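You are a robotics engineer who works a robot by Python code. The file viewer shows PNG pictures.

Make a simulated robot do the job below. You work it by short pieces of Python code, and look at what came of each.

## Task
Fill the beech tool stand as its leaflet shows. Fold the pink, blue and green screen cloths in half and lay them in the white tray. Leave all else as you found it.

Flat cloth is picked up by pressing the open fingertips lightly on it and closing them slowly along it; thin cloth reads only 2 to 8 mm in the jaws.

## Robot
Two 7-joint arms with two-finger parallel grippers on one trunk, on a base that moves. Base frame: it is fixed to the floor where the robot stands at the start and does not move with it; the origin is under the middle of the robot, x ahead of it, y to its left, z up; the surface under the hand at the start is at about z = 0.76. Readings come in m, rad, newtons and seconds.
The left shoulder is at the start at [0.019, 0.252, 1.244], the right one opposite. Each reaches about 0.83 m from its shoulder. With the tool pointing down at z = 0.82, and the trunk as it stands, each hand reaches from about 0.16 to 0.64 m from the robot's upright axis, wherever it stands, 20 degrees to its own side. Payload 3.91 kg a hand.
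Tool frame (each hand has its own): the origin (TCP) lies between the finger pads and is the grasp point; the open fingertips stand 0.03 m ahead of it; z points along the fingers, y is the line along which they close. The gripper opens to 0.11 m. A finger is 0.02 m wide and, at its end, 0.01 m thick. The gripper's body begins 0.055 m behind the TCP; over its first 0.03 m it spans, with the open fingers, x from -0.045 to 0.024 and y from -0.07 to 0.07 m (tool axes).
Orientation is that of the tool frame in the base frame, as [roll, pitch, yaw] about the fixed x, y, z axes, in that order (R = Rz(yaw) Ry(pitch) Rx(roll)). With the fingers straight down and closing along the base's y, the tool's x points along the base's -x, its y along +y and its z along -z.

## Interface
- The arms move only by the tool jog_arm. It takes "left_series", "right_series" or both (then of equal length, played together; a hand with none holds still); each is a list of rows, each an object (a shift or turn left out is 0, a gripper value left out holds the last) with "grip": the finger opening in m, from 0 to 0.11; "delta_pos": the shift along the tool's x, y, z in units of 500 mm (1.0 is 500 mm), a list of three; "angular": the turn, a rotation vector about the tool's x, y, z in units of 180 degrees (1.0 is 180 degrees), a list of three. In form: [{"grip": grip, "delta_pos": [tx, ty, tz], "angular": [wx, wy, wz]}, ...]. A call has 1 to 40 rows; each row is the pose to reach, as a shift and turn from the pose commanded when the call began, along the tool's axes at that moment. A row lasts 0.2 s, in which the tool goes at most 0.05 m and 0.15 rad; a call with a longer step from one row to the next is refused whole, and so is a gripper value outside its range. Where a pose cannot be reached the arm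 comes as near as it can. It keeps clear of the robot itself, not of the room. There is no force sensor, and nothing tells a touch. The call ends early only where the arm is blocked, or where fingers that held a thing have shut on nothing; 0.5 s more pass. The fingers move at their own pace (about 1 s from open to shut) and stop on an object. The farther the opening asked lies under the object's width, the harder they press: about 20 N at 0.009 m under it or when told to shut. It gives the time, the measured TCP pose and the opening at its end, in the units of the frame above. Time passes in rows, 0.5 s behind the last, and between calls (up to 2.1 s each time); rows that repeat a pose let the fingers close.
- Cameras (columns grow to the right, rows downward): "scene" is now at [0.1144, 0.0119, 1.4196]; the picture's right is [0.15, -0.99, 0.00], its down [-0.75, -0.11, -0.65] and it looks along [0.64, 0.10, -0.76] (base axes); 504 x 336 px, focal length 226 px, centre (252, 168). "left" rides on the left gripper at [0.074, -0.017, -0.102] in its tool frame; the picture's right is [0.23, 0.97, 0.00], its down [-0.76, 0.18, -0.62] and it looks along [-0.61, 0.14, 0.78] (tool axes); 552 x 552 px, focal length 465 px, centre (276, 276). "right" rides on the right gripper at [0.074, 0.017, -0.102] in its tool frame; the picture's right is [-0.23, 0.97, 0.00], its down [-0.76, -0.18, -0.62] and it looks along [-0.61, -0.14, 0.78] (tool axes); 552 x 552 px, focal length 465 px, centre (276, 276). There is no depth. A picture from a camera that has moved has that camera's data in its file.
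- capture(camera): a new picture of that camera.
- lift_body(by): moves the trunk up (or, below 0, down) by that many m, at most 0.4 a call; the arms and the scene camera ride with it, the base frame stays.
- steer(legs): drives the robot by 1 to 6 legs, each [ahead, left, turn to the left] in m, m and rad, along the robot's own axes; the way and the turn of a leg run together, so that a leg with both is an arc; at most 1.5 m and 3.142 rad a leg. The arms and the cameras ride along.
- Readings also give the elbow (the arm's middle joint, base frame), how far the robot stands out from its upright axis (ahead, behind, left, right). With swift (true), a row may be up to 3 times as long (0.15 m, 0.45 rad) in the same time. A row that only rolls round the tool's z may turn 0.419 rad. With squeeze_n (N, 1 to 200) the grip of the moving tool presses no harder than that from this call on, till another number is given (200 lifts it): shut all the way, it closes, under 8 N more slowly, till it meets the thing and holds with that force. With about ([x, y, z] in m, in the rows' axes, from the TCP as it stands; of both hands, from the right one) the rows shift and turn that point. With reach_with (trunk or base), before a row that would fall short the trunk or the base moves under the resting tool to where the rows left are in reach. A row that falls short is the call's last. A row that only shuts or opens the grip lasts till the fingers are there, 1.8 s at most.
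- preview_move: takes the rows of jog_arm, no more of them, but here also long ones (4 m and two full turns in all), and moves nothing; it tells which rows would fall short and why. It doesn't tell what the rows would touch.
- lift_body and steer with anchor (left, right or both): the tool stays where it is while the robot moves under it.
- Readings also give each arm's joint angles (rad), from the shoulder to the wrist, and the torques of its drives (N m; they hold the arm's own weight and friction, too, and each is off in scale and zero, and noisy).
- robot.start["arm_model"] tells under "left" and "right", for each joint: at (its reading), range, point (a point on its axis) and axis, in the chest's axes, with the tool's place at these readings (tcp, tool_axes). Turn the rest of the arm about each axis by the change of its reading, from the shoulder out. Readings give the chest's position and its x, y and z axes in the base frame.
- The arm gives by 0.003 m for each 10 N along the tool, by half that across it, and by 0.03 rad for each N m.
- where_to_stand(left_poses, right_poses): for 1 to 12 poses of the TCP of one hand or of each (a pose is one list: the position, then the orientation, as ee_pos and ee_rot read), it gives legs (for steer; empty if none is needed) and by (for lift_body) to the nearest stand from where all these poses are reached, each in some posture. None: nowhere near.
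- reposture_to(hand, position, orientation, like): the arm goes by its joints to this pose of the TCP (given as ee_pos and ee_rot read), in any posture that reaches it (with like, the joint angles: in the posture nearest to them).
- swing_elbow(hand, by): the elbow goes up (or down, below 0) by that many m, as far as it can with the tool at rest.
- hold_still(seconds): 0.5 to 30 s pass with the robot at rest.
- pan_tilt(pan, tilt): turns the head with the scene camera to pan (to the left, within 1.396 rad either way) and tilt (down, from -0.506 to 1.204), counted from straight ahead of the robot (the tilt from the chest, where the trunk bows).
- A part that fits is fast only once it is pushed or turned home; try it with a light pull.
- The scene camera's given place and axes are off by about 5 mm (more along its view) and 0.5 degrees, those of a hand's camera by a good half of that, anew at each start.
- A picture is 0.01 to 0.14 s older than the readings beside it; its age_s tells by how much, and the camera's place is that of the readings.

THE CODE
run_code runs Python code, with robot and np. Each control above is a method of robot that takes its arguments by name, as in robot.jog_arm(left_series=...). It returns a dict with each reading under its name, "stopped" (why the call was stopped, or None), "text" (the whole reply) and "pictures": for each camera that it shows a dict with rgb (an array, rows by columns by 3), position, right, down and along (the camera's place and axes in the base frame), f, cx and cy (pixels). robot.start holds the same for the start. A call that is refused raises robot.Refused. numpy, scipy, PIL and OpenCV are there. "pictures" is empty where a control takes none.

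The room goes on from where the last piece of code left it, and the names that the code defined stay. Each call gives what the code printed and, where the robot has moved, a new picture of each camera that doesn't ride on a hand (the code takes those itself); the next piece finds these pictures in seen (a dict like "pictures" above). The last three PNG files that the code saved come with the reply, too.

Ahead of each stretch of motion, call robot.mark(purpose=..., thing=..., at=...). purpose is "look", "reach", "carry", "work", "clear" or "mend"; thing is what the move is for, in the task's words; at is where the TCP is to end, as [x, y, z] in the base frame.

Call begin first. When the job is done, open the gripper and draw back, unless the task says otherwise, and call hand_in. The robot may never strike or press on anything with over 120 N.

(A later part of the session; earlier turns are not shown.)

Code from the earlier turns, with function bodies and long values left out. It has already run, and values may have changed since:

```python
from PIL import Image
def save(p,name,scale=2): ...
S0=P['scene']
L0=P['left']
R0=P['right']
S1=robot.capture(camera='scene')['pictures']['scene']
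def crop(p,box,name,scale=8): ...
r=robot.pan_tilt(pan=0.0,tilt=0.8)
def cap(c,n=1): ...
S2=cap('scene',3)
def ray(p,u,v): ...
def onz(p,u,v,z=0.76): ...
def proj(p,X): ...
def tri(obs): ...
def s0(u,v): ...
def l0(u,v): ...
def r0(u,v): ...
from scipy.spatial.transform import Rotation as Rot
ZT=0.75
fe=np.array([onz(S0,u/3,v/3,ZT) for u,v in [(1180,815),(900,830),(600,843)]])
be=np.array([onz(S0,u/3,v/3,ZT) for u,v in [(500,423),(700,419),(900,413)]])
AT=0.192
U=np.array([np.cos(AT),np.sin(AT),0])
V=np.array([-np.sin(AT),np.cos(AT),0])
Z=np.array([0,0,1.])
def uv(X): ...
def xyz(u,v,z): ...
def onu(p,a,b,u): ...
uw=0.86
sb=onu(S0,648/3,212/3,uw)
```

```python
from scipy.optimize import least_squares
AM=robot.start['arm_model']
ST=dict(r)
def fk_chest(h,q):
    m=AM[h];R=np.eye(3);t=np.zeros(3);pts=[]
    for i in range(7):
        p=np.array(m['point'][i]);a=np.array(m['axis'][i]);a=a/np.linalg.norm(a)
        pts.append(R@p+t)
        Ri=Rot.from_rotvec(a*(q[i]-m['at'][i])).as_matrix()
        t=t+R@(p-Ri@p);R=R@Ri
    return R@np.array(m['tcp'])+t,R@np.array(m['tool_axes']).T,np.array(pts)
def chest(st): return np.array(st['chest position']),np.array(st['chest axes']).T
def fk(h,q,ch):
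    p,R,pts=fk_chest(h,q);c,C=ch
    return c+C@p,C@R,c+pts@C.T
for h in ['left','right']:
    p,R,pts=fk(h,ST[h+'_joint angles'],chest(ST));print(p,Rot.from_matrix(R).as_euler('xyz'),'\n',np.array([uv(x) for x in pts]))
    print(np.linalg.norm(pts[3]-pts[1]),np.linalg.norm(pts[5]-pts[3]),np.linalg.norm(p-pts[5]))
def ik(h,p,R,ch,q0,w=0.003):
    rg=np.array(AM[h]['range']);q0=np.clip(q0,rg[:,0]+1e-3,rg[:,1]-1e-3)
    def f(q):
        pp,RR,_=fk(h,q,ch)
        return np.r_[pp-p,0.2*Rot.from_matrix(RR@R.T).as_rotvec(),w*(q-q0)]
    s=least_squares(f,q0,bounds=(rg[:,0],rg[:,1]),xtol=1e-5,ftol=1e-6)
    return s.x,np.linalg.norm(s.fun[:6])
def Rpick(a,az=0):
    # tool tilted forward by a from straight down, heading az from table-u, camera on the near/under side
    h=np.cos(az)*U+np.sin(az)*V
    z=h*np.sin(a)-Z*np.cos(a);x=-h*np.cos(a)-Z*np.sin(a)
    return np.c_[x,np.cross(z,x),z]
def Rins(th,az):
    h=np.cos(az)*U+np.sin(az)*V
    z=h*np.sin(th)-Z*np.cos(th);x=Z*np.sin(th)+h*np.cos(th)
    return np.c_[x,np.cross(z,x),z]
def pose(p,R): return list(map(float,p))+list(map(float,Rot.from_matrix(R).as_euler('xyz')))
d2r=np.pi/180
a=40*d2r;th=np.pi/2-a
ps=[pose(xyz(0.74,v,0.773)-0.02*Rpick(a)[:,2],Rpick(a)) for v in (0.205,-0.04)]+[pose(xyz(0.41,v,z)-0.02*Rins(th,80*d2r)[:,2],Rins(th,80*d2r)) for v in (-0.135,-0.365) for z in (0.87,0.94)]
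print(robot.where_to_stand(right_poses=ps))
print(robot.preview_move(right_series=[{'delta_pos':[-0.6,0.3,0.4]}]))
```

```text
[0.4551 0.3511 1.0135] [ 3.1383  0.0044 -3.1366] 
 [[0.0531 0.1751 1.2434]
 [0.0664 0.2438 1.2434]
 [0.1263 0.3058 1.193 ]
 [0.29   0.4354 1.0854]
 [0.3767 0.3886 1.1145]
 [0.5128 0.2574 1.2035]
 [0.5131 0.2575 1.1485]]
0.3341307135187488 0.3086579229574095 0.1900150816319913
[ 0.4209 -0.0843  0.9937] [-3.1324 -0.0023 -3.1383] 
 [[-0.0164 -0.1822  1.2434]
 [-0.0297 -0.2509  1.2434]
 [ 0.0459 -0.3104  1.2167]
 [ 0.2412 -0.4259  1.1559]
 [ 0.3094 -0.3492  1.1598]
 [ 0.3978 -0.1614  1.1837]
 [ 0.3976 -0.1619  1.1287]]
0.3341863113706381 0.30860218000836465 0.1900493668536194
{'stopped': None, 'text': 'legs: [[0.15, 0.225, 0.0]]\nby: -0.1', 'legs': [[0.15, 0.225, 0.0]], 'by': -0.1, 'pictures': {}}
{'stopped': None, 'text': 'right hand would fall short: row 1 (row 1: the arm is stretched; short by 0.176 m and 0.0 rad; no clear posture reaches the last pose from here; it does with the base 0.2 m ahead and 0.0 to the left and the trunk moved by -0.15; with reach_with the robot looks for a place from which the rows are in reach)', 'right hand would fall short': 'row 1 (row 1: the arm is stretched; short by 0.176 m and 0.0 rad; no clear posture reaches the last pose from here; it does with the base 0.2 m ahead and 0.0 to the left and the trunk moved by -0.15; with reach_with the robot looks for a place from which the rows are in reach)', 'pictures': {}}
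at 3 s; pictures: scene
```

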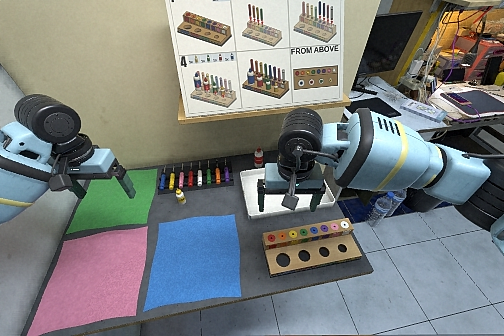

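```python
C0=np.array(robot.start['chest axes']).T
def chest_at(u0,v0,hd,dz):
    # hd relative to the table
    return xyz(u0,v0,1.2474+dz),Rot.from_euler('z',AT+hd).as_matrix()@C0
qr=np.array(ST['right_joint angles'])
def chk(ch,a,az,verbose=False):
    th=np.pi/2-a;q=qr.copy();out=[]
    for name,p,R in [('pur',xyz(0.74,-0.04,0.773),Rpick(a)),('blue',xyz(0.74,0.205,0.773),Rpick(a)),('mid',xyz(0.6,0.0,0.9),Rot.from_matrix([Rpick(a),Rins(th,az)]).mean().as_matrix()),('red_hi',xyz(0.41,-0.135,0.94),Rins(th,az)),('red',xyz(0.41,-0.135,0.87),Rins(th,az)),('wh',xyz(0.41,-0.365,0.87),Rins(th,az)),('wh_hi',xyz(0.41,-0.365,0.94),Rins(th,az))]:
        p=p-0.02*R[:,2]
        for k in range(3): q,e=ik('right',p,R,ch,q)
        pts=fk('right',q,ch)[2]
        out.append(e)
        if verbose: print(name,round(e,4),q.round(2),'elb',uv(pts[3]).round(2),'wr',uv(pts[5]).round(2),round(np.linalg.norm(pts[5]-pts[1]),3))
    return np.array(out)
for cfg in [(0.04,0.03,0.45,-0.1),(0.06,0.06,0.3,-0.15),(0.08,0.05,0.3,-0.1),(0.0,0.0,0.6,-0.15)]:
    print(cfg);chk(chest_at(*cfg),40*d2r,75*d2r,True)
```

```text
(0.04, 0.03, 0.45, -0.1)
pur 0.0 [ 1.29  0.83 -1.49  1.51 -2.62  1.09 -1.69] elb [ 0.46 -0.3   1.03] wr [ 0.6  -0.04  0.93] 0.507
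blue 0.0 [ 1.39  0.05 -1.48  0.66 -2.58  1.06 -1.78] elb [ 0.44 -0.04  1.02] wr [0.6  0.2  0.93] 0.625
mid 0.0 [ 1.31  1.03 -1.16  1.98 -1.96  1.3  -0.89] elb [ 0.45 -0.36  1.07] wr [ 0.55 -0.06  1.09] 0.402
red_hi 0.0148 [ 1.55  2.04 -1.74  2.51 -1.14  0.53 -0.83] elb [ 0.19 -0.52  1.17] wr [ 0.39 -0.3   1.07] 0.256
red 0.0 [ 1.42  1.92 -1.92  2.48 -1.47  0.26 -0.71] elb [ 0.23 -0.52  1.16] wr [ 0.37 -0.29  1.01] 0.265
wh 0.0 [ 1.85  2.37 -2.01  1.94 -0.82  1.11 -1.64] elb [ 0.08 -0.51  1.11] wr [ 0.37 -0.52  1.01] 0.412
wh_hi 0.0 [ 1.77  2.42 -1.79  2.01 -0.77  1.2  -1.52] elb [ 0.07 -0.51  1.14] wr [ 0.37 -0.52  1.08] 0.394
(0.06, 0.06, 0.3, -0.15)
pur 0.0 [ 1.38  0.75 -1.48  1.56 -2.54  1.15 -1.81] elb [ 0.45 -0.3   1.  ] wr [ 0.6  -0.04  0.93] 0.498
blue 0.0 [ 1.45  0.   -1.48  0.81 -2.54  1.16 -1.82] elb [ 0.45 -0.05  0.99] wr [0.6  0.2  0.93] 0.611
mid 0.0 [ 1.4   0.9  -1.09  1.96 -1.89  1.44 -0.97] elb [ 0.43 -0.34  1.02] wr [ 0.55 -0.06  1.09] 0.408
red_hi 0.0081 [ 1.57  1.95 -1.49  2.51 -1.05  0.7  -0.75] elb [ 0.16 -0.51  1.12] wr [ 0.38 -0.3   1.07] 0.256
red 0.0 [ 1.44  1.89 -1.69  2.5  -1.24  0.47 -0.81] elb [ 0.18 -0.51  1.12] wr [ 0.37 -0.29  1.01] 0.26
wh 0.0 [ 1.75  2.2  -1.84  1.92 -0.74  1.18 -1.6 ] elb [ 0.07 -0.5   1.09] wr [ 0.37 -0.52  1.01] 0.416
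wh_hi 0.0 [ 1.72  2.24 -1.61  1.96 -0.7   1.3  -1.46] elb [ 0.06 -0.5   1.1 ] wr [ 0.37 -0.52  1.08] 0.407
(0.08, 0.05, 0.3, -0.1)
pur 0.0 [ 1.3   0.71 -1.51  1.54 -2.64  1.11 -1.71] elb [ 0.46 -0.3   1.02] wr [ 0.6  -0.04  0.93] 0.501
blue 0.0 [ 1.37 -0.05 -1.5   0.74 -2.62  1.1  -1.77] elb [ 0.45 -0.05  1.02] wr [0.6  0.2  0.93] 0.618
mid 0.0 [ 1.27  0.88 -1.11  2.01 -2.01  1.38 -0.91] elb [ 0.44 -0.35  1.04] wr [ 0.55 -0.06  1.09] 0.395
red_hi 0.0173 [ 1.43  1.91 -1.63  2.51 -1.09  0.53 -0.9 ] elb [ 0.19 -0.52  1.17] wr [ 0.39 -0.3   1.07] 0.256
red 0.0 [ 1.29  1.81 -1.78  2.49 -1.46  0.27 -0.75] elb [ 0.23 -0.51  1.16] wr [ 0.37 -0.29  1.01] 0.261
wh 0.0 [ 1.77  2.21 -2.01  1.94 -0.76  1.07 -1.7 ] elb [ 0.09 -0.51  1.13] wr [ 0.37 -0.52  1.01] 0.412
wh_hi 0.0 [ 1.71  2.28 -1.77  2.01 -0.73  1.19 -1.56] elb [ 0.07 -0.5   1.15] wr [ 0.37 -0.52  1.08] 0.394
(0.0, 0.0, 0.6, -0.15)
pur 0.0 [ 1.35  0.98 -1.44  1.55 -2.51  1.14 -1.73] elb [ 0.46 -0.3   1.01] wr [ 0.6  -0.04  0.93] 0.499
blue 0.0 [ 1.47  0.21 -1.44  0.7  -2.5   1.13 -1.82] elb [ 0.44 -0.05  1.  ] wr [0.6  0.2  0.93] 0.622
mid 0.0 [ 1.45  1.17 -1.18  1.95 -1.84  1.33 -0.88] elb [ 0.45 -0.36  1.05] wr [ 0.55 -0.06  1.09] 0.41
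red_hi 0.0185 [ 1.74  2.17 -1.64  2.51 -1.11  0.73 -0.65] elb [ 0.19 -0.53  1.1 ] wr [ 0.39 -0.3   1.07] 0.256
red 0.0071 [ 1.66  2.13 -1.9   2.51 -1.35  0.48 -0.68] elb [ 0.2  -0.53  1.1 ] wr [ 0.38 -0.29  1.  ] 0.256
wh 0.0 [ 1.89  2.55 -1.84  2.   -0.87  1.22 -1.46] elb [ 0.06 -0.52  1.06] wr [ 0.37 -0.52  1.01] 0.396
wh_hi 0.0 [ 1.82  2.56 -1.63  2.04 -0.77  1.3  -1.35] elb [ 0.06 -0.52  1.08] wr [ 0.37 -0.52  1.08] 0.386
at 3 s; pictures: none, as the robot has not moved
```

```python
robot.mark(purpose='look',thing='wall and floor on the left',at=[0.4553,0.351,1.0143])
r=robot.pan_tilt(pan=1.15,tilt=0.85)
S3=cap('scene',2);save(S3,'scene.png',3)
print({k:v for k,v in S3.items() if k!='rgb'})
```

```text
{'position': array([0.0684, 0.0735, 1.4206]), 'right': array([ 0.9127, -0.4087,  0.    ]), 'down': array([-0.307 , -0.6854, -0.6603]), 'along': array([ 0.2699,  0.6026, -0.751 ]), 'f': 225.6, 'cx': 252.0, 'cy': 168.0, 'age_s': 0.039}
at 5 s; pictures: scene, scene.png
```

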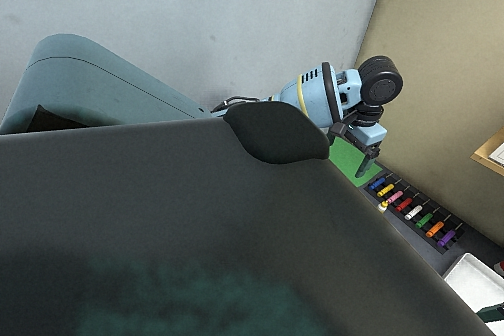

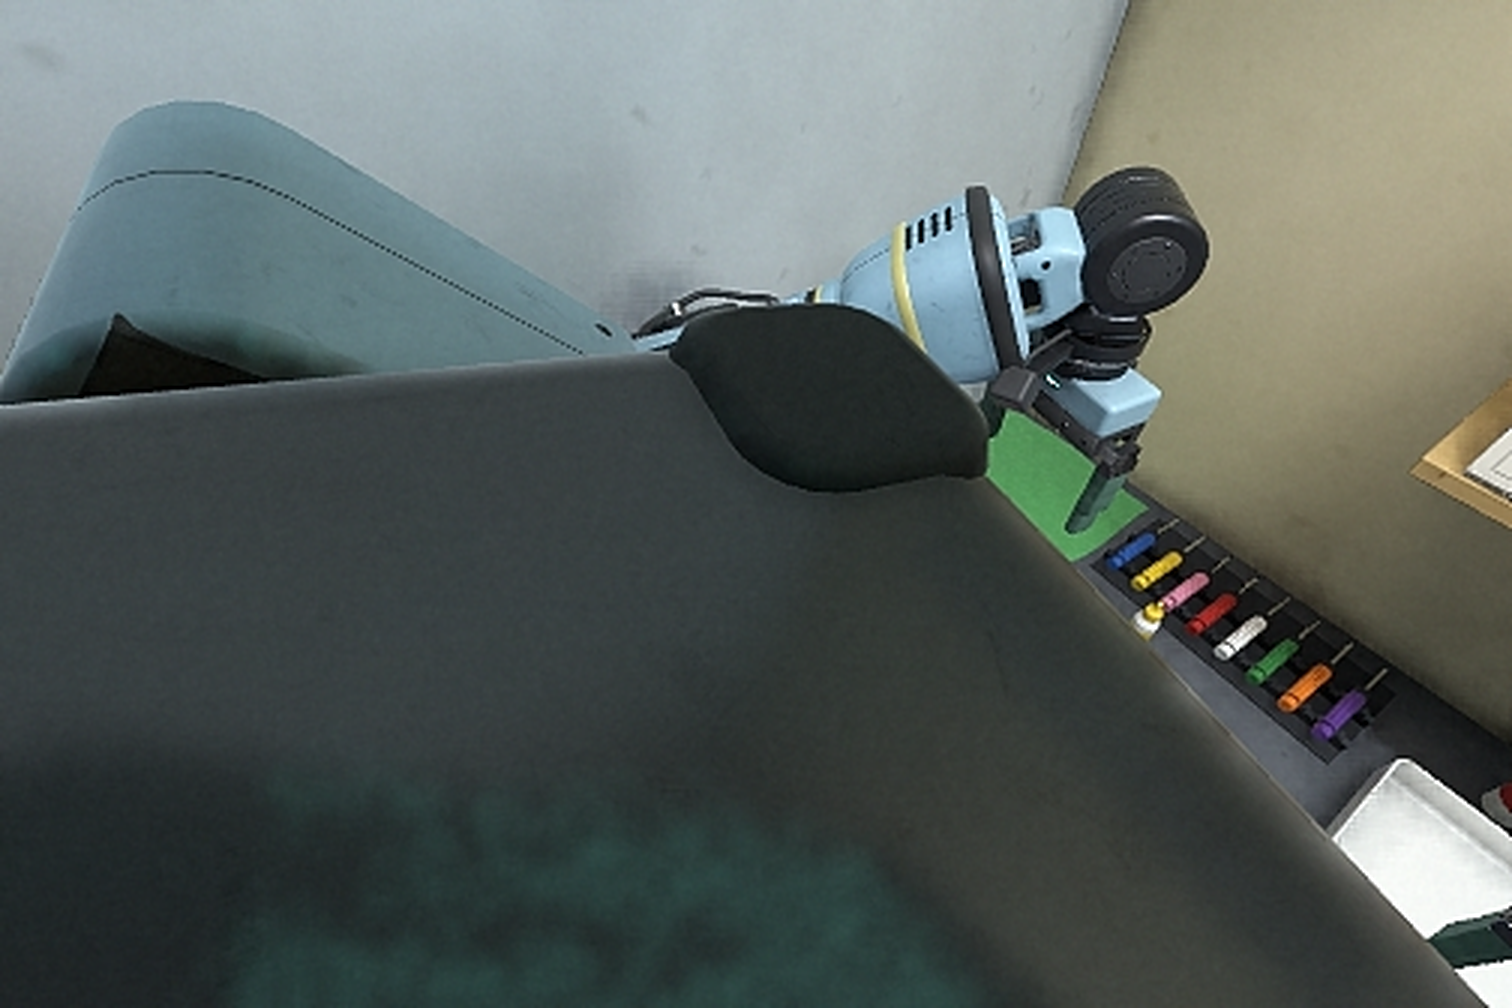

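```python
def s3(u,v): return (S3,u/3,v/3)
print('corner',uv(onu(S3,1129/3,0,0.857)),uv(onu(S3,1068/3,185/3,0.857)))
X,e=tri([s0(639,291),(S1,400/3,884/3),s3(1411,470)]);print('shelf',uv(X),e)
print('shelf back',uv(onu(S0,648/3,212/3,0.857)))
X,e=tri([s0(560,433),l0(495,696),s3(1148,508)]);print('green fr',uv(X),e)
print('table left edge (left cam)',uv(onz(L0,1100/2,455/2,0.75)),uv(onz(L0,1052/2,560/2,0.75)))
print('green left edge',uv(onz(L0,1104/2,395/2,0.75)),uv(onz(L0,1028/2,555/2,0.75)))
print('ybot base',uv(onz(L0,256/2,383/2,0.75)), 'tip',uv(tri([s0(615,492),l0(198,487)])[0]))
crop(L0,(60,160,260,370),'a.png',6)
```

```text
corner [0.857  0.5171 1.2461] [0.857  0.5148 1.0654]
shelf [0.6423 0.0676 1.0889] [array([0.9, 1.3]), array([-0.1,  0.8]), array([ 1.1, -2.5])]
shelf back [0.857  0.0789 1.0583]
green fr [0.8388 0.2409 0.7488] [array([ 0.1, -0.7]), array([-0.2, -2.8]), array([-0.2, -0.2])]
table left edge (left cam) [0.6653 0.5223 0.75  ] [0.7287 0.5242 0.75  ]
green left edge [0.6341 0.511  0.75  ] [0.726  0.5107 0.75  ]
ybot base [0.6441 0.1351 0.75  ] tip [0.6454 0.1322 0.8284]
at 5 s; pictures: a.png
```

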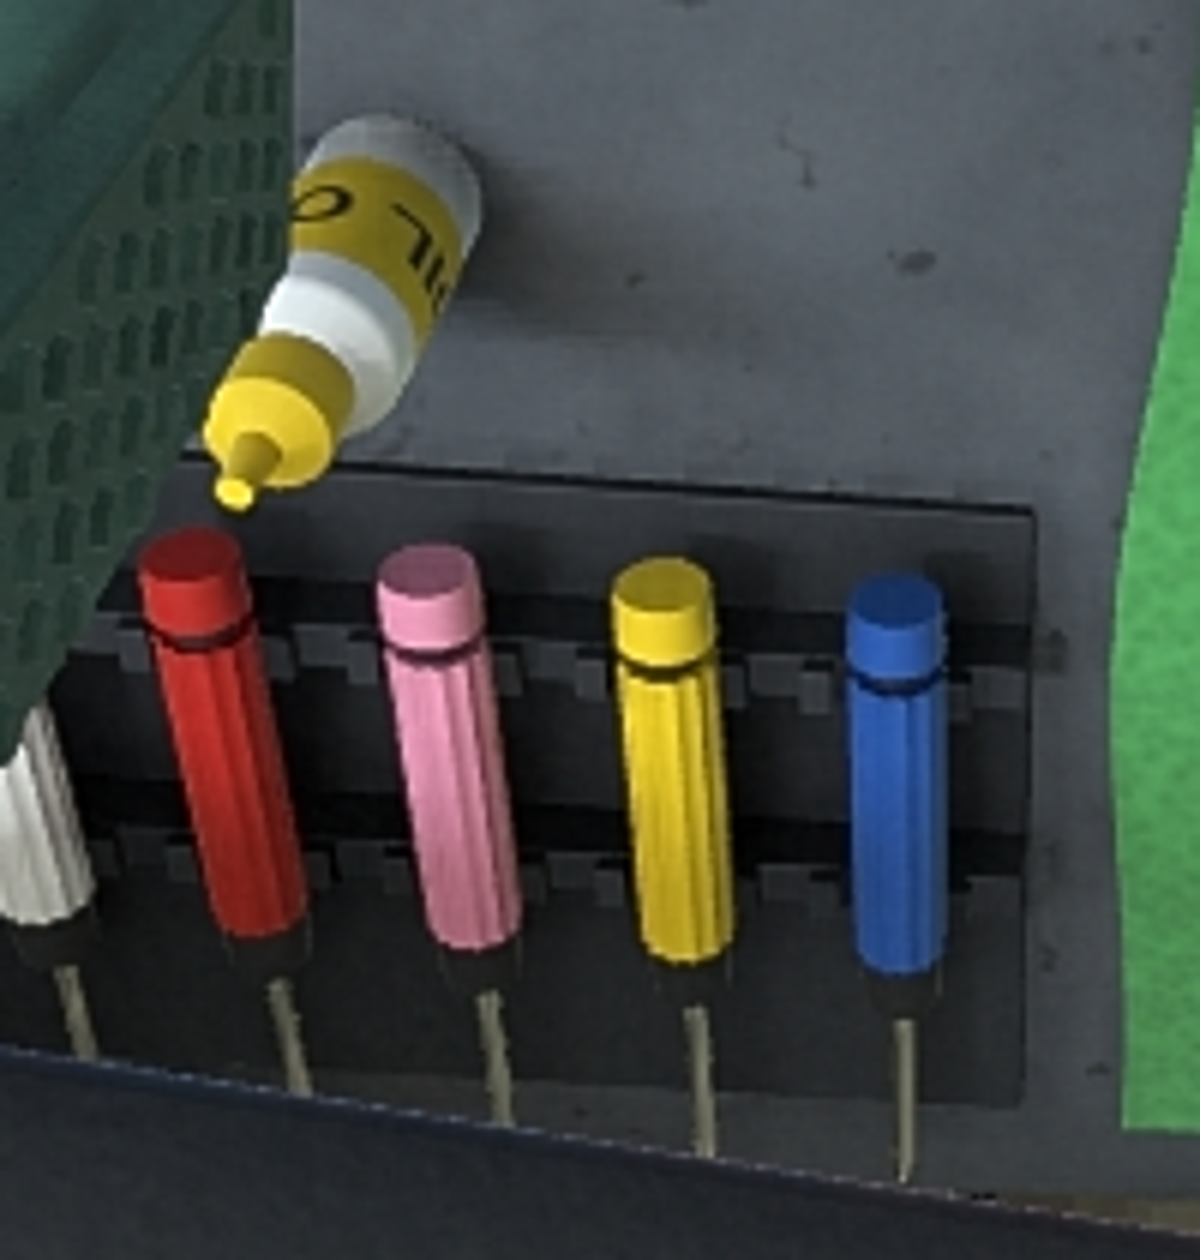

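```python
from scipy.spatial.transform import Slerp
def upd(r):
    global ST
    ST=dict(ST);ST.update({k:v for k,v in r.items() if k!='pictures'});return r
upd(r)
def cur(h): return np.array(ST[h+'_ee_pos']),Rot.from_euler('xyz',ST[h+'_ee_rot']).as_matrix()
def dense(h,wps,rnd=0.04,start=None):
    p0,R0_=start if start is not None else cur(h)
    ps=[p0]+[np.array(w[0],float) for w in wps];Rs=[R0_]+[w[1] for w in wps]
    rs=Rot.from_matrix(np.array(Rs))
    seg=[max(np.linalg.norm(ps[i+1]-ps[i]),(rs[i+1]*rs[i].inv()).magnitude()/3,1e-4) for i in range(len(wps))]
    s=np.r_[0,np.cumsum(seg)];n=max(int(s[-1]/0.001),20);t=np.linspace(0,s[-1],n)
    Pp=np.array([np.interp(t,s,np.array(ps)[:,k]) for k in range(3)]).T
    Q=Slerp(s,rs)(np.clip(t,0,s[-1])).as_quat()
    for i in range(1,n):
        if Q[i]@Q[i-1]<0:Q[i]*=-1
    if len(wps)>1 and rnd>0:
        k=int(rnd/0.001/2);A=np.c_[Pp,Q];B=A.copy()
        for i in range(n):
            kk=min(k,i,n-1-i);B[i]=A[i-kk:i+kk+1].mean(0)
        Pp,Q=B[:,:3],B[:,3:]
    return t,Pp,Q/np.linalg.norm(Q,axis=1)[:,None]
def prof(L,step,n=None):
    if n is None:
        n=max(1,int(np.ceil(L/step)))
        if n>=2:n+=2 if n>3 else 1
    w=np.ones(n)
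    if n>=3:w[0]=0.5;w[-1]=0.4
    if n>=6:w[1]=0.85;w[-2]=0.75
    return np.cumsum(w)/w.sum()
def plan(h,wps,step=0.042,n=None,rnd=0.04,start=None):
    t,Pp,Q=dense(h,wps,rnd,start)
    f=prof(t[-1],step,n)*t[-1]
    Pi=np.array([np.interp(f,t,Pp[:,k]) for k in range(3)]).T
    Qi=np.array([np.interp(f,t,Q[:,k]) for k in range(4)]).T
    return [(Pi[i],Rot.from_quat(Qi[i]).as_matrix()) for i in range(len(f))]
def rows(h,pl,grip=None):
    p0,R0_=cur(h);out=[]
    for i,(p,R) in enumerate(pl):
        row={'delta_pos':[float(x) for x in R0_.T@(p-p0)/0.5],'angular':[float(x) for x in Rot.from_matrix(R0_.T@R).as_rotvec()/np.pi]}
        g=grip[i] if isinstance(grip,(list,np.ndarray)) else grip
        if g is not None: row['grip']=float(g)
        out.append(row)
    return out
def show(hs=('left','right')):
    for h in hs:
        p,R=cur(h);print(h,'uvz',uv(p),'z',uv(R[:,2]).round(3),'w',ST[h+'_width'],'elb',uv(np.array(ST[h+'_elbow'])).round(3),'q',ST[h+'_joint angles'])
def sim(h,pl,ch=None,q=None,every=3):
    q=np.array(ST[h+'_joint angles']) if q is None else q;ch=chest(ST) if ch is None else ch
    for i,(p,R) in enumerate(pl):
        q,e=ik(h,p,R,ch,q);pts=fk(h,q,ch)[2]
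        if i%every==0 or i==len(pl)-1: print(i,round(e,4),q.round(2),'tcp',uv(p).round(3),'elb',uv(pts[3]).round(3),'wr',uv(pts[5]).round(3))
    return q
def go(h,wps,grip=None,step=0.042,n=None,rnd=0.04,prev=False,**kw):
    pl=plan(h,wps,step,n,rnd);rw=rows(h,pl,grip)
    if prev:
        print(robot.preview_move(**{h+'_series':rw})['text']);return pl
    r=upd(robot.jog_arm(**{h+'_series':rw},**kw))
    if r['stopped']:print('STOPPED',r['stopped'],r['text'][:400])
    show([h]);return r
def mark(purpose,thing,at): robot.mark(purpose=purpose,thing=thing,at=[round(float(x),4) for x in at])
YB=xyz(0.6448,0.1335,0.79)
RY=Rpick(35*d2r,-12*d2r)
pre=YB-0.085*RY[:,2]
pl=go('left',[(pre,RY)],prev=True);sim('left',pl,every=2)
```

```text
every row is in reach
0 0.0 [ 0.93  0.8  -0.54  1.79  1.03 -1.94  0.58] tcp [0.522 0.247 1.   ] elb [0.288 0.432 1.079] wr [0.51  0.249 1.19 ]
2 0.0 [ 0.85  0.73 -0.6   1.78  0.81 -1.67  0.58] tcp [0.55  0.209 0.948] elb [0.278 0.417 1.051] wr [0.501 0.219 1.132]
4 0.0 [ 0.77  0.64 -0.67  1.7   0.56 -1.36  0.61] tcp [0.58  0.167 0.892] elb [0.267 0.392 1.021] wr [0.493 0.186 1.06 ]
6 0.0 [ 0.73  0.57 -0.71  1.61  0.4  -1.17  0.64] tcp [0.597 0.144 0.86 ] elb [0.261 0.372 1.004] wr [0.49  0.166 1.015]
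at 5 s; pictures: scene
```

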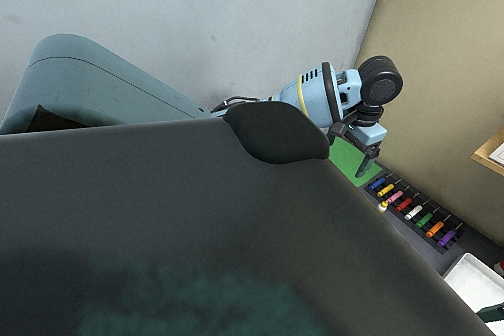

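```python
mark('reach','yellow bottle',pre)
upd(robot.pan_tilt(pan=0.1,tilt=0.75))
go('left',[(pre,RY)],grip=0.06)
L1=cap('left');save(L1,'left.png',2)
```

```text
left uvz [0.5971 0.1438 0.8599] z [ 0.558 -0.12  -0.821] w 0.0601 elb [0.269 0.381 1.015] q [0.775, 0.607, -0.782, 1.609, 0.435, -1.155, 0.693]
at 8 s; pictures: scene, left.png
```

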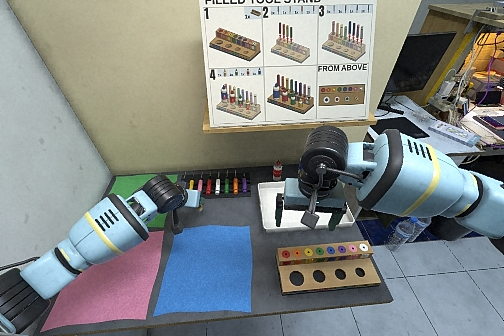

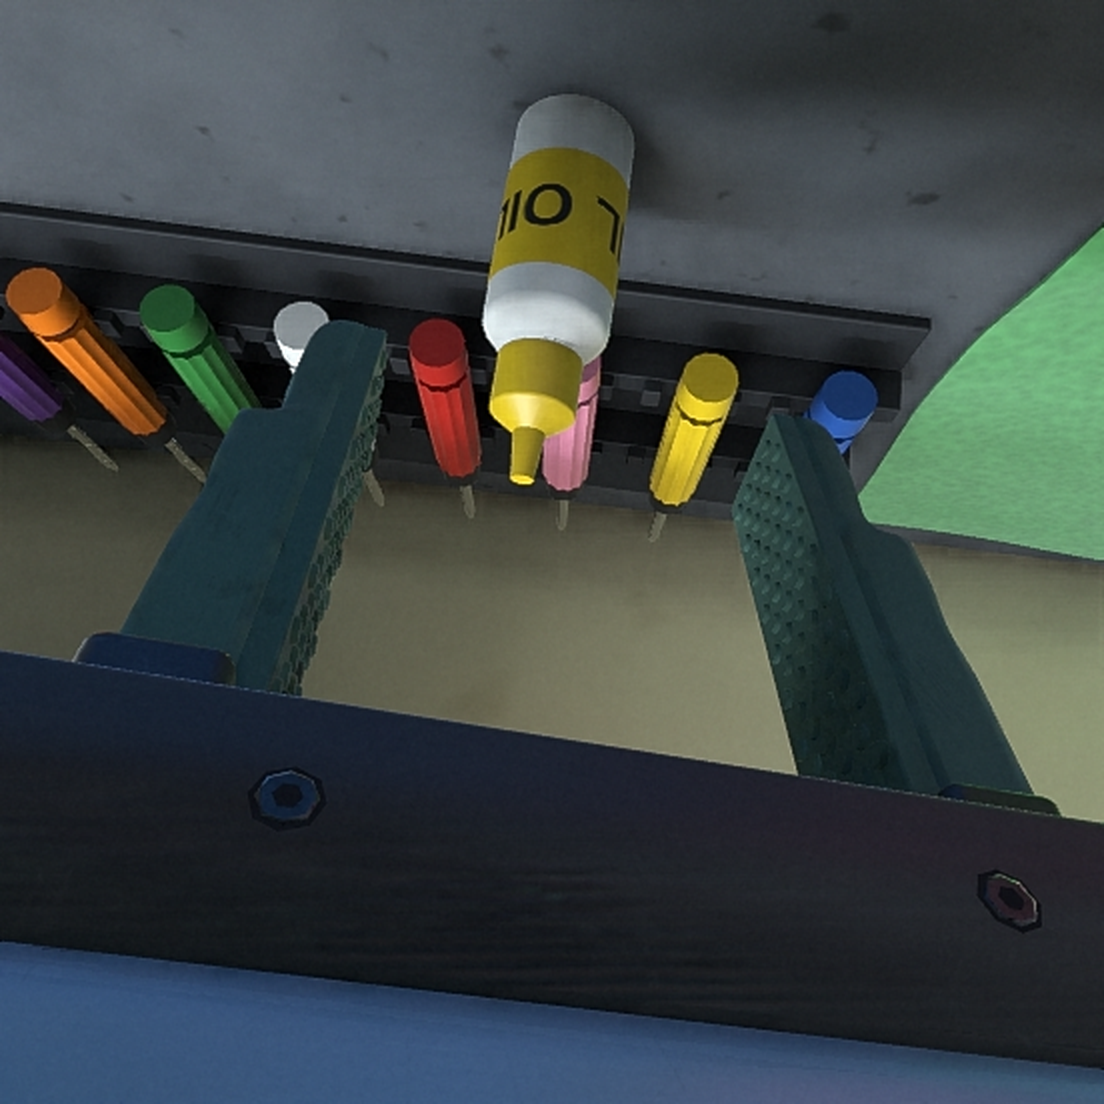

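```python
def l1(u,v): return (L1,u/2,v/2)
def T(*obs):
    X,e=tri(list(obs));return uv(X),[list(x) for x in e]
def lc(u,v): return (L0,60+u/6,160+v/6)
print('ytip',T(lc(234,494),l1(522,479)))
print('blue butt',T(lc(895,597),l1(849,395)))
print('yel butt',T(lc(663,582),l1(712,378)))
print('red butt',T(lc(191,553),l1(437,343)))
print('rack corner',T(lc(1033,516),l1(931,327)))
print('speck',T(lc(915,260),l1(925,198)))
print('speck',T(l0(349,317),l1(833,22)))
print('yel shaft root',T(lc(696,1005),l1(661,512)))
for n,(u,v) in dict(yt=(653,541),pt=(562,529),rt=(472,517),wt=(381,505),put=(117,470)).items():print(n,uv(onz(L1,u/2,v/2,0.775)))
p,R=cur('left')
for sx in (1,-1):
    for sy in (1,-1): print(sx,sy,proj(L1,p+R@[0.01*sx,0.03*sy,0.03])*2, )
p,R=np.array(robot.start['left_ee_pos']),Rot.from_euler('xyz',robot.start['left_ee_rot']).as_matrix()
for sx in (1,-1):
    for sy in (1,-1): print(sx,sy,proj(L0,p+R@[0.01*sx,0.055*sy,0.03])*2, )
print(proj(L1,xyz(0.6448,0.1335,0.75))*2,proj(L1,xyz(0.6448,0.1335,0.79))*2)
```

```text
ytip (array([0.637 , 0.1361, 0.8385]), [[np.float64(-0.8), np.float64(0.3)], [np.float64(1.5), np.float64(-0.6)]])
blue butt (array([0.6886, 0.208 , 0.7863]), [[np.float64(-0.1), np.float64(0.1)], [np.float64(0.2), np.float64(-0.2)]])
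yel butt (array([0.6875, 0.1739, 0.7861]), [[np.float64(-0.3), np.float64(0.2)], [np.float64(0.5), np.float64(-0.3)]])
red butt (array([0.686 , 0.1048, 0.7852]), [[np.float64(-1.0), np.float64(0.3)], [np.float64(1.7), np.float64(-0.6)]])
rack corner (array([0.6875, 0.2271, 0.7656]), [[np.float64(0.2), np.float64(-0.2)], [np.float64(-0.6), np.float64(0.3)]])
speck (array([0.6456, 0.2105, 0.7618]), [[np.float64(0.3), np.float64(-0.3)], [np.float64(-0.8), np.float64(0.6)]])
speck (array([0.6067, 0.1808, 0.7591]), [[np.float64(0.2), np.float64(-0.2)], [np.float64(-0.6), np.float64(0.5)]])
yel shaft root (array([0.771 , 0.1707, 0.7913]), [[np.float64(-1.6), np.float64(0.8)], [np.float64(2.4), np.float64(-1.0)]])
yt [0.8532 0.1719 0.775 ]
pt [0.8513 0.1331 0.775 ]
rt [0.8494 0.0946 0.775 ]
wt [0.8475 0.0557 0.775 ]
put [ 0.842  -0.0577  0.775 ]
1 1 [744.2763 391.8005]
1 -1 [365.5661 311.2216]
-1 1 [703.1979 492.5624]
-1 -1 [352.4986 424.2164]
1 1 [890.3832 417.7583]
1 -1 [192.9796 267.2543]
-1 1 [839.107 514.577]
-1 -1 [193.6237 386.8725]
[570.0578 118.3622] [546.336  274.5748]
at 8 s; pictures: none, as the robot has not moved
```

```python
def camM(p): return np.c_[p['right'],p['down'],p['along']]
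def tag(p,cam,st=None):
    st=ST if st is None else st
    p['cam']=cam;p['base']=list(st['robot x, y, heading'])
    if cam!='scene':
        p['tp']=np.array(st[cam+'_ee_pos']);p['tR']=Rot.from_euler('xyz',st[cam+'_ee_rot']).as_matrix();p['w']=st[cam+'_width']
    return p
tag(L0,'left',robot.start);tag(R0,'right',robot.start);tag(L1,'left')
for s in (S0,S1,S2,S3):tag(s,'scene',robot.start)
CAL={c:np.zeros(6) for c in ('left','right','scene')}
_cap=cap
def cap(c,n=1): return tag(_cap(c,n),c)
def cor(p,cal=None,e=None):
    c=CAL[p['cam']] if cal is None else cal
    M=camM(p);u_,_,vt=np.linalg.svd(M);M=u_@vt
    o=np.array(p['position'])+M@c[:3];M=M@Rot.from_rotvec(c[3:]).as_matrix()
    if e is not None:
        E=Rot.from_rotvec(e[3:]).as_matrix();pv=p.get('tp',o);o=pv+E@(o-pv)+e[:3];M=E@M
    q=dict(p);q.update(position=o,right=M[:,0],down=M[:,1],along=M[:,2]);return q
PTS={};FING=[]
def add(name,*obs): PTS.setdefault(name,[]).extend(obs)
def fing(p,sx,sy,u,v): FING.append((p,sx,sy,u,v))
for sx,sy,u,v in [(1,1,776,414),(-1,1,733,512),(1,-1,389,333)]:fing(L1,sx,sy,u/2,v/2)
for sx,sy,u,v in [(1,1,918,445),(-1,1,867,537),(1,-1,218,297)]:fing(L0,sx,sy,u/2,v/2)
for sx,sy,u,v in [(1,1,917,277),(-1,1,919,393),(1,-1,208,432),(-1,-1,257,523)]:fing(R0,sx,sy,u/2,v/2)
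add('ytip',lc(234,494),l1(522,479),s0(615,493));add('bbutt',lc(895,597),l1(849,395));add('ybutt',lc(663,582),l1(712,378));add('rbutt',lc(191,553),l1(437,343))
add('rack',lc(1033,516),l1(931,327));add('sp1',lc(915,260),l1(925,198));add('sp2',l0(349,317),l1(833,22));add('yroot',lc(696,1005),l1(661,512))
add('blc',s0(552,589),l0(423,217));add('pkc',s0(521,592),l0(515,211));add('gnr',s0(518,584),l0(527,241));add('gfr',s0(560,433),l0(495,696),s3(1148,508),l1(860,497))
for n,a,b in [('red',(873,672),(649,120)),('or',(907,671),(544,168)),('ye',(940,670),(445,214)),('gr',(974,668),(352,257)),('bl',(1007,667),(264,298)),('pu',(1040,666),(180,336)),('pi',(1074,665),(101,373)),('wh',(1107,663),(26,407))]: add('h_'+n,s0(*a),r0(*b))
def BA(pts=None,fings=None,sig_e=(0.001,0.002),verbose=True,groups=()):
    pts=PTS if pts is None else pts;fings=FING if fings is None else fings
    names=[n for n in pts if len(pts[n])>1];pics={}
    for n in names:
        for o in pts[n]:pics[id(o[0])]=o[0]
    ids=list(pics);cams=['left','right','scene']
    X0=np.array([tri([(cor(o[0]),o[1],o[2]) for o in pts[n]])[0] for n in names])
    def un(x): return x[:18].reshape(3,6),x[18:21],x[21:21+6*len(ids)].reshape(-1,6),x[21+6*len(ids):].reshape(-1,3)
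    def f(x):
        c,g,e,X=un(x);res=[c[0]/np.r_[[.003]*3,[.005]*3],c[1]/np.r_[[.003]*3,[.005]*3],c[2]/np.r_[.005,.005,.008,[.009]*3],g/[0.001,0.002,0.0007]]
        pc={}
        for i,k in enumerate(ids):
            pc[k]=cor(pics[k],c[cams.index(pics[k]['cam'])],e[i]);res.append(e[i]/np.r_[[sig_e[0]]*3,[sig_e[1]]*3])
        for j,n in enumerate(names):
            for o in pts[n]:res.append((proj(pc[id(o[0])],X[j])-o[1:3])/0.5)
        for p,sx,sy,u,v in fings:
            res.append((proj(cor(p,c[cams.index(p['cam'])]),p['tp']+p['tR']@[sx*(0.01+g[0]),sy*(p['w']/2+g[2]),0.03+g[1]])-[u,v])/1.0)
        for grp in groups:
            zz=X[[names.index(n) for n in grp],2];res.append((zz-zz.mean())/0.0003)
        return np.concatenate(res)
    x0=np.r_[np.concatenate([CAL[c] for c in cams]),np.zeros(3+6*len(ids)),X0.ravel()]
    s=least_squares(f,x0,x_scale=0.003,loss='soft_l1',f_scale=2,max_nfev=30);c,g,e,X=un(s.x)
    for i,k in enumerate(cams):CAL[k]=c[i].copy()
    if verbose:
        print('cost',s.cost,len(s.fun),'g',g);print(c);print(e)
    return {n:X[j] for j,n in enumerate(names)}
HN=['h_'+n for n in ('red','or','ye','gr','bl','pu','pi','wh')]
X=BA(groups=[HN])
for n in X:print(n,uv(X[n]))
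```

```text
cost 70.615426710428 165 g [-0.0003 -0.0013  0.0009]
[[-0.0025 -0.0014 -0.0019  0.0086 -0.0108 -0.0012]
 [-0.0003 -0.001   0.0014 -0.0044  0.      0.0033]
 [ 0.0055  0.0065 -0.      0.0048 -0.0072  0.005 ]]
[[-0.0009 -0.      0.0001 -0.0004  0.0012  0.0003]
 [ 0.0001 -0.0008 -0.0007 -0.     -0.0003 -0.0014]
 [-0.0005 -0.0006 -0.0003 -0.0003  0.001  -0.0015]
 [-0.0001  0.0005  0.0001  0.0015 -0.      0.0015]
 [ 0.0016  0.001   0.0008  0.0003 -0.0009 -0.0001]]
ytip [0.6311 0.1304 0.8377]
bbutt [0.6823 0.2007 0.7855]
ybutt [0.6807 0.1671 0.7857]
rbutt [0.6789 0.0986 0.785 ]
rack [0.681  0.2196 0.7652]
sp1 [0.6384 0.2034 0.7627]
sp2 [0.5986 0.1745 0.7624]
yroot [0.7638 0.1623 0.7902]
blc [0.5578 0.2061 0.7602]
pkc [0.5538 0.241  0.7613]
gnr [0.5644 0.2458 0.7628]
gfr [0.8316 0.2423 0.749 ]
h_red [ 0.4021 -0.1361  0.8228]
h_or [ 0.402  -0.1677  0.8228]
h_ye [ 0.4021 -0.1994  0.8228]
h_gr [ 0.4021 -0.2311  0.8228]
h_bl [ 0.4022 -0.2629  0.8228]
h_pu [ 0.402  -0.2948  0.8228]
h_pi [ 0.4021 -0.3269  0.8228]
h_wh [ 0.4019 -0.3587  0.8228]
at 8 s; pictures: none, as the robot has not moved
```

```python
from PIL import ImageDraw
PTS['gfr']=PTS['gfr'][:3]
X=BA(groups=[HN])
for n in X:print(n,uv(X[n]))
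def overlay(p,lines,name,scale=2,box=None,flip=False):
    im=Image.fromarray(p['rgb']);box=box or (0,0,im.width,im.height);im=im.crop(box);im=im.resize((int(im.width*scale),int(im.height*scale)),Image.BICUBIC);d=ImageDraw.Draw(im);pc=cor(p)
    for L in lines:
        q=[tuple((proj(pc,x)-box[:2])*scale) for x in L]
        if len(q)==1:
            x,y=q[0];d.line([(x-7,y),(x+7,y)],fill=(0,255,255));d.line([(x,y-7),(x,y+7)],fill=(0,255,255))
        else:d.line(q,fill=(255,0,255),width=1)
    im.save(name)
def circ(c,r,n=Z):
    a=np.cross(n,[0.3,0.5,0.1]);a/=np.linalg.norm(a);b=np.cross(n,a)
    return [c+r*(a*np.cos(t)+b*np.sin(t)) for t in np.linspace(0,2*np.pi,33)]
yt=X['ytip'];ZT=0.761
overlay(L1,[circ(np.r_[yt[:2],z],0.012) for z in (ZT,ZT+0.046)]+[[yt]],'a.png',4,(200,20,360,270))
```

```text
cost 26.4908369856906 163 g [-0.0003 -0.0013  0.0008]
[[-0.0039 -0.0017 -0.0016  0.0076 -0.0022  0.0017]
 [-0.0001 -0.0009  0.0016 -0.0036 -0.0011  0.0033]
 [ 0.0017  0.0068 -0.0025  0.0044 -0.0006  0.007 ]]
[[-0.0008 -0.0006  0.0001 -0.0008  0.0002 -0.0018]
 [ 0.0002  0.     -0.0007  0.0002  0.0007  0.0012]
 [-0.0005 -0.0003 -0.0002 -0.0001  0.0009 -0.0013]
 [-0.      0.0003  0.0001  0.0011 -0.0002  0.001 ]
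 [ 0.0012  0.0006  0.0007  0.0002 -0.0008 -0.0003]]
ytip [0.6308 0.1314 0.8378]
bbutt [0.6819 0.2023 0.7859]
ybutt [0.6803 0.1687 0.786 ]
rbutt [0.6781 0.1006 0.7855]
rack [0.6806 0.2213 0.7655]
sp1 [0.6385 0.2049 0.7627]
sp2 [0.5992 0.1757 0.7618]
yroot [0.7634 0.1647 0.7903]
blc [0.5592 0.207  0.757 ]
pkc [0.5552 0.2421 0.7583]
gnr [0.566  0.247  0.7596]
gfr [0.827  0.2349 0.7555]
h_red [ 0.4027 -0.1366  0.8183]
h_or [ 0.4025 -0.1687  0.8183]
h_ye [ 0.4026 -0.2009  0.8183]
h_gr [ 0.4026 -0.2331  0.8183]
h_bl [ 0.4026 -0.2654  0.8183]
h_pu [ 0.4023 -0.2979  0.8183]
h_pi [ 0.4024 -0.3304  0.8183]
h_wh [ 0.4023 -0.3628  0.8183]
at 8 s; pictures: a.png
```

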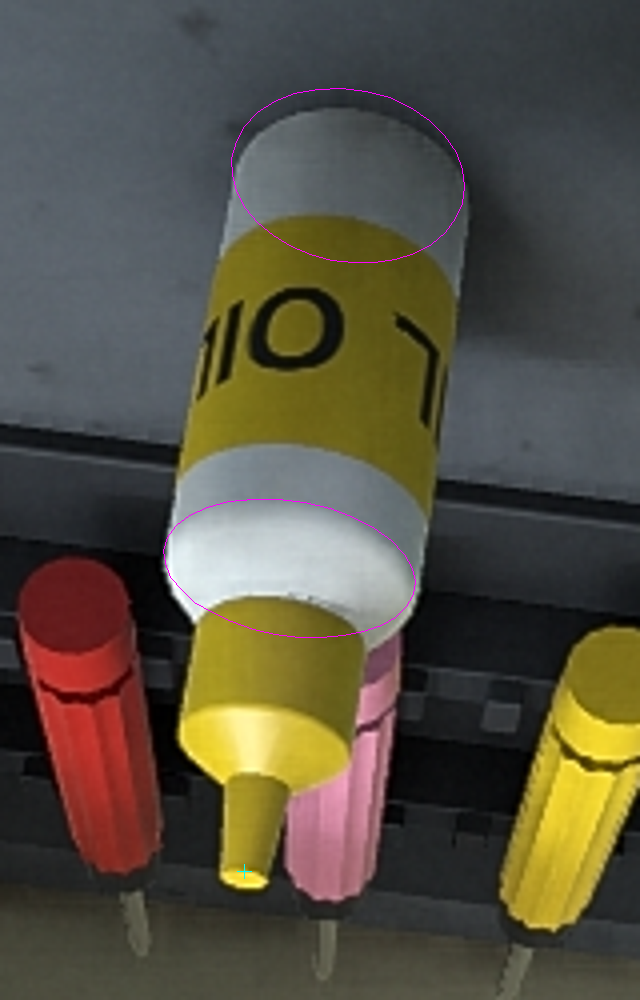

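```python
G=xyz(0.632,0.132,0.799);tg=G-0.018*RY[:,2]
mark('reach','yellow bottle',tg)
go('left',[(tg-0.03*RY[:,2],RY),(tg,RY)],grip=0.05,step=0.025)
L2=cap('left')
def grip(h,w,**kw):
    r=upd(robot.jog_arm(**{h+'_series':[{'grip':w}]},**kw))
    if r['stopped']:print('STOPPED',r['stopped'])
    print(h,'width',ST[h+'_width'],'t',ST['t']);return r
pc=cor(L2);print(proj(pc,yt)*2)
save(L2,'left.png',1.5)
```

```text
left uvz [0.6222 0.1344 0.813 ] z [ 0.563 -0.12  -0.817] w 0.0501 elb [0.275 0.349 1.005] q [0.796, 0.51, -0.805, 1.375, 0.398, -1.005, 0.644]
[533.0384 723.7546]
at 9 s; pictures: scene, left.png
```

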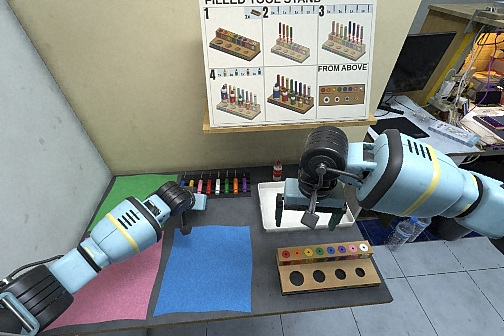

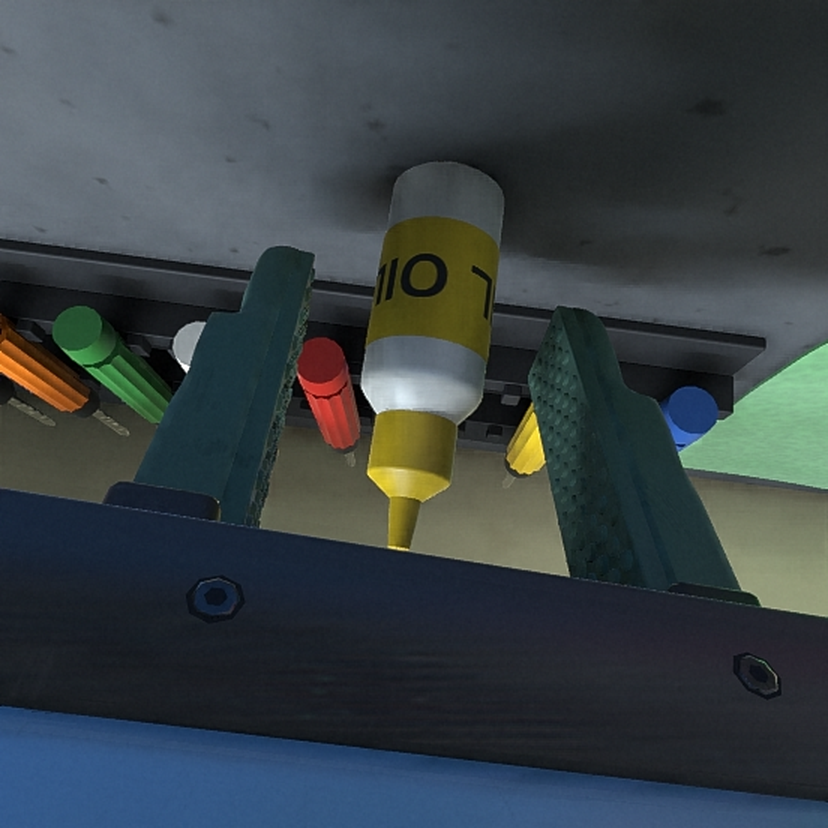

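```python
mark('reach','yellow bottle',tg)
grip('left',0.0,squeeze_n=8)
L3=cap('left')
Rp=Rpick(35*d2r,-AT-20*d2r);pk=np.array([0.42,0.14,1.0])
p,R=cur('left')
wps=[(p+[0,0,0.05],R),(pk,Rp)]
pl=plan('left',wps);sim('left',pl,every=3)
crop(L3,(150,60,420,380),'a.png',2)
```

```text
left width 0.0231 t 11.0
0 0.0 [ 0.81  0.53 -0.8   1.43  0.41 -1.06  0.65] tcp [0.622 0.134 0.833] elb [0.278 0.355 1.009] wr [0.515 0.157 0.988]
3 0.0 [ 0.79  0.63 -0.79  1.82  0.47 -1.29  0.68] tcp [0.561 0.109 0.909] elb [0.271 0.386 1.02 ] wr [0.457 0.143 1.064]
6 0.0 [ 0.8   0.66 -0.81  2.18  0.53 -1.53  0.73] tcp [0.473 0.072 0.975] elb [0.272 0.393 1.026] wr [0.376 0.122 1.13 ]
8 0.0 [ 0.83  0.64 -0.82  2.29  0.56 -1.63  0.75] tcp [0.439 0.057 1.   ] elb [0.278 0.386 1.027] wr [0.346 0.113 1.156]
at 11 s; pictures: scene, a.png
```

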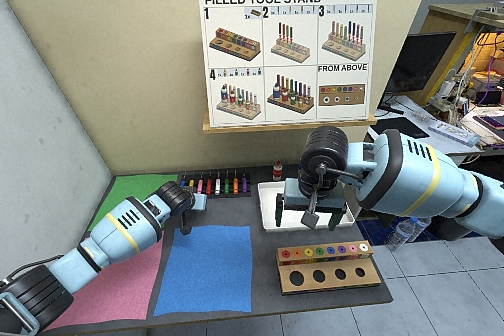

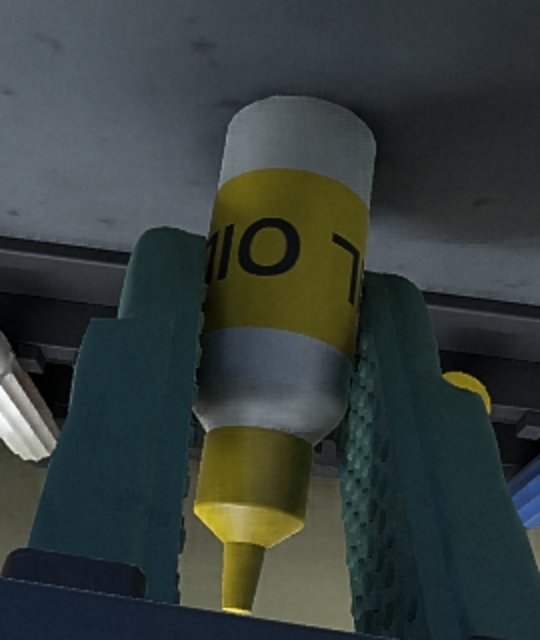

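```python
YG=dict(p=cur('left')[0],R=cur('left')[1],base=xyz(0.632,0.132,0.761))
mark('carry','yellow bottle',pk)
go('left',wps)
r=upd(robot.swing_elbow(hand='left',by=-0.09));show();print(ST['left_elbow'],ST['stands out'],ST['chest position'])
```

```text
left uvz [0.4387 0.0568 1.0007] z [ 0.494 -0.292 -0.819] w 0.023 elb [0.278 0.384 1.026] q [0.824, 0.628, -0.819, 2.29, 0.557, -1.637, 0.752]
left uvz [0.4397 0.0564 1.0004] z [ 0.493 -0.291 -0.82 ] w 0.023 elb [0.206 0.283 0.941] q [0.524, 0.232, -0.422, 2.286, 0.279, -1.85, 0.276]
right uvz [ 0.3975 -0.1626  0.9945] z [-0.004 -0.008 -1.   ] w 0.11 elb [ 0.242 -0.426  1.156] q [1.473, 0.456, -1.381, 1.82, -1.822, 1.695, -1.82]
[0.1481, 0.3168, 0.941] [0.47, 0.28, 0.38, 0.44] [-0.0004, 0.0002, 1.2471]
at 15 s; pictures: scene
```

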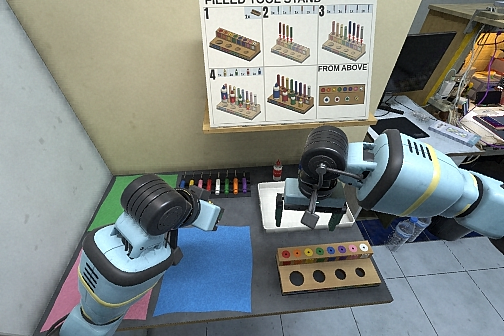

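```python
def leg_to(u0,v0,hd):
    x,y,h=ST['robot x, y, heading'];t=xyz(u0,v0,0);dth=AT+hd-h
    d=Rot.from_euler('z',-h-dth/2).apply(t-[x,y,0])*(1 if abs(dth)<1e-4 else (dth/2)/np.sin(dth/2))
    return [float(d[0]),float(d[1]),float(dth)]
def basepos():
    x,y,h=ST['robot x, y, heading'];b=uv(np.array([x,y,0]));return np.array([b[0],b[1],h-AT])
lg=leg_to(0.06,0.045,0.42);print(lg)
mark('reach','red screwdriver',xyz(0.48,0.14,0.994))
t0=ST['t'];r=upd(robot.steer(legs=[lg]));print(r['stopped'],ST['t']-t0,basepos());show()
upd(robot.pan_tilt(pan=-0.62,tilt=0.7))
S4=cap('scene',2);save(S4,'scene.png',3)
R1=cap('right');save(R1,'right.png',2)
```

```text
[0.06797240264284843, 0.03900897940059485, 0.607]
None 2.400000000000002 [0.0615 0.0456 0.417 ]
left uvz [0.3906 0.3428 1.0002] z [ 0.57   0.043 -0.82 ] w 0.023 elb [0.069 0.395 0.942] q [0.524, 0.234, -0.422, 2.286, 0.279, -1.85, 0.278]
right uvz [0.4809 0.1393 0.994 ] z [ 0.002 -0.009 -1.   ] w 0.11 elb [ 0.503 -0.166  1.156] q [1.473, 0.456, -1.381, 1.82, -1.822, 1.695, -1.82]
at 19 s; pictures: scene, scene.png, right.png
```

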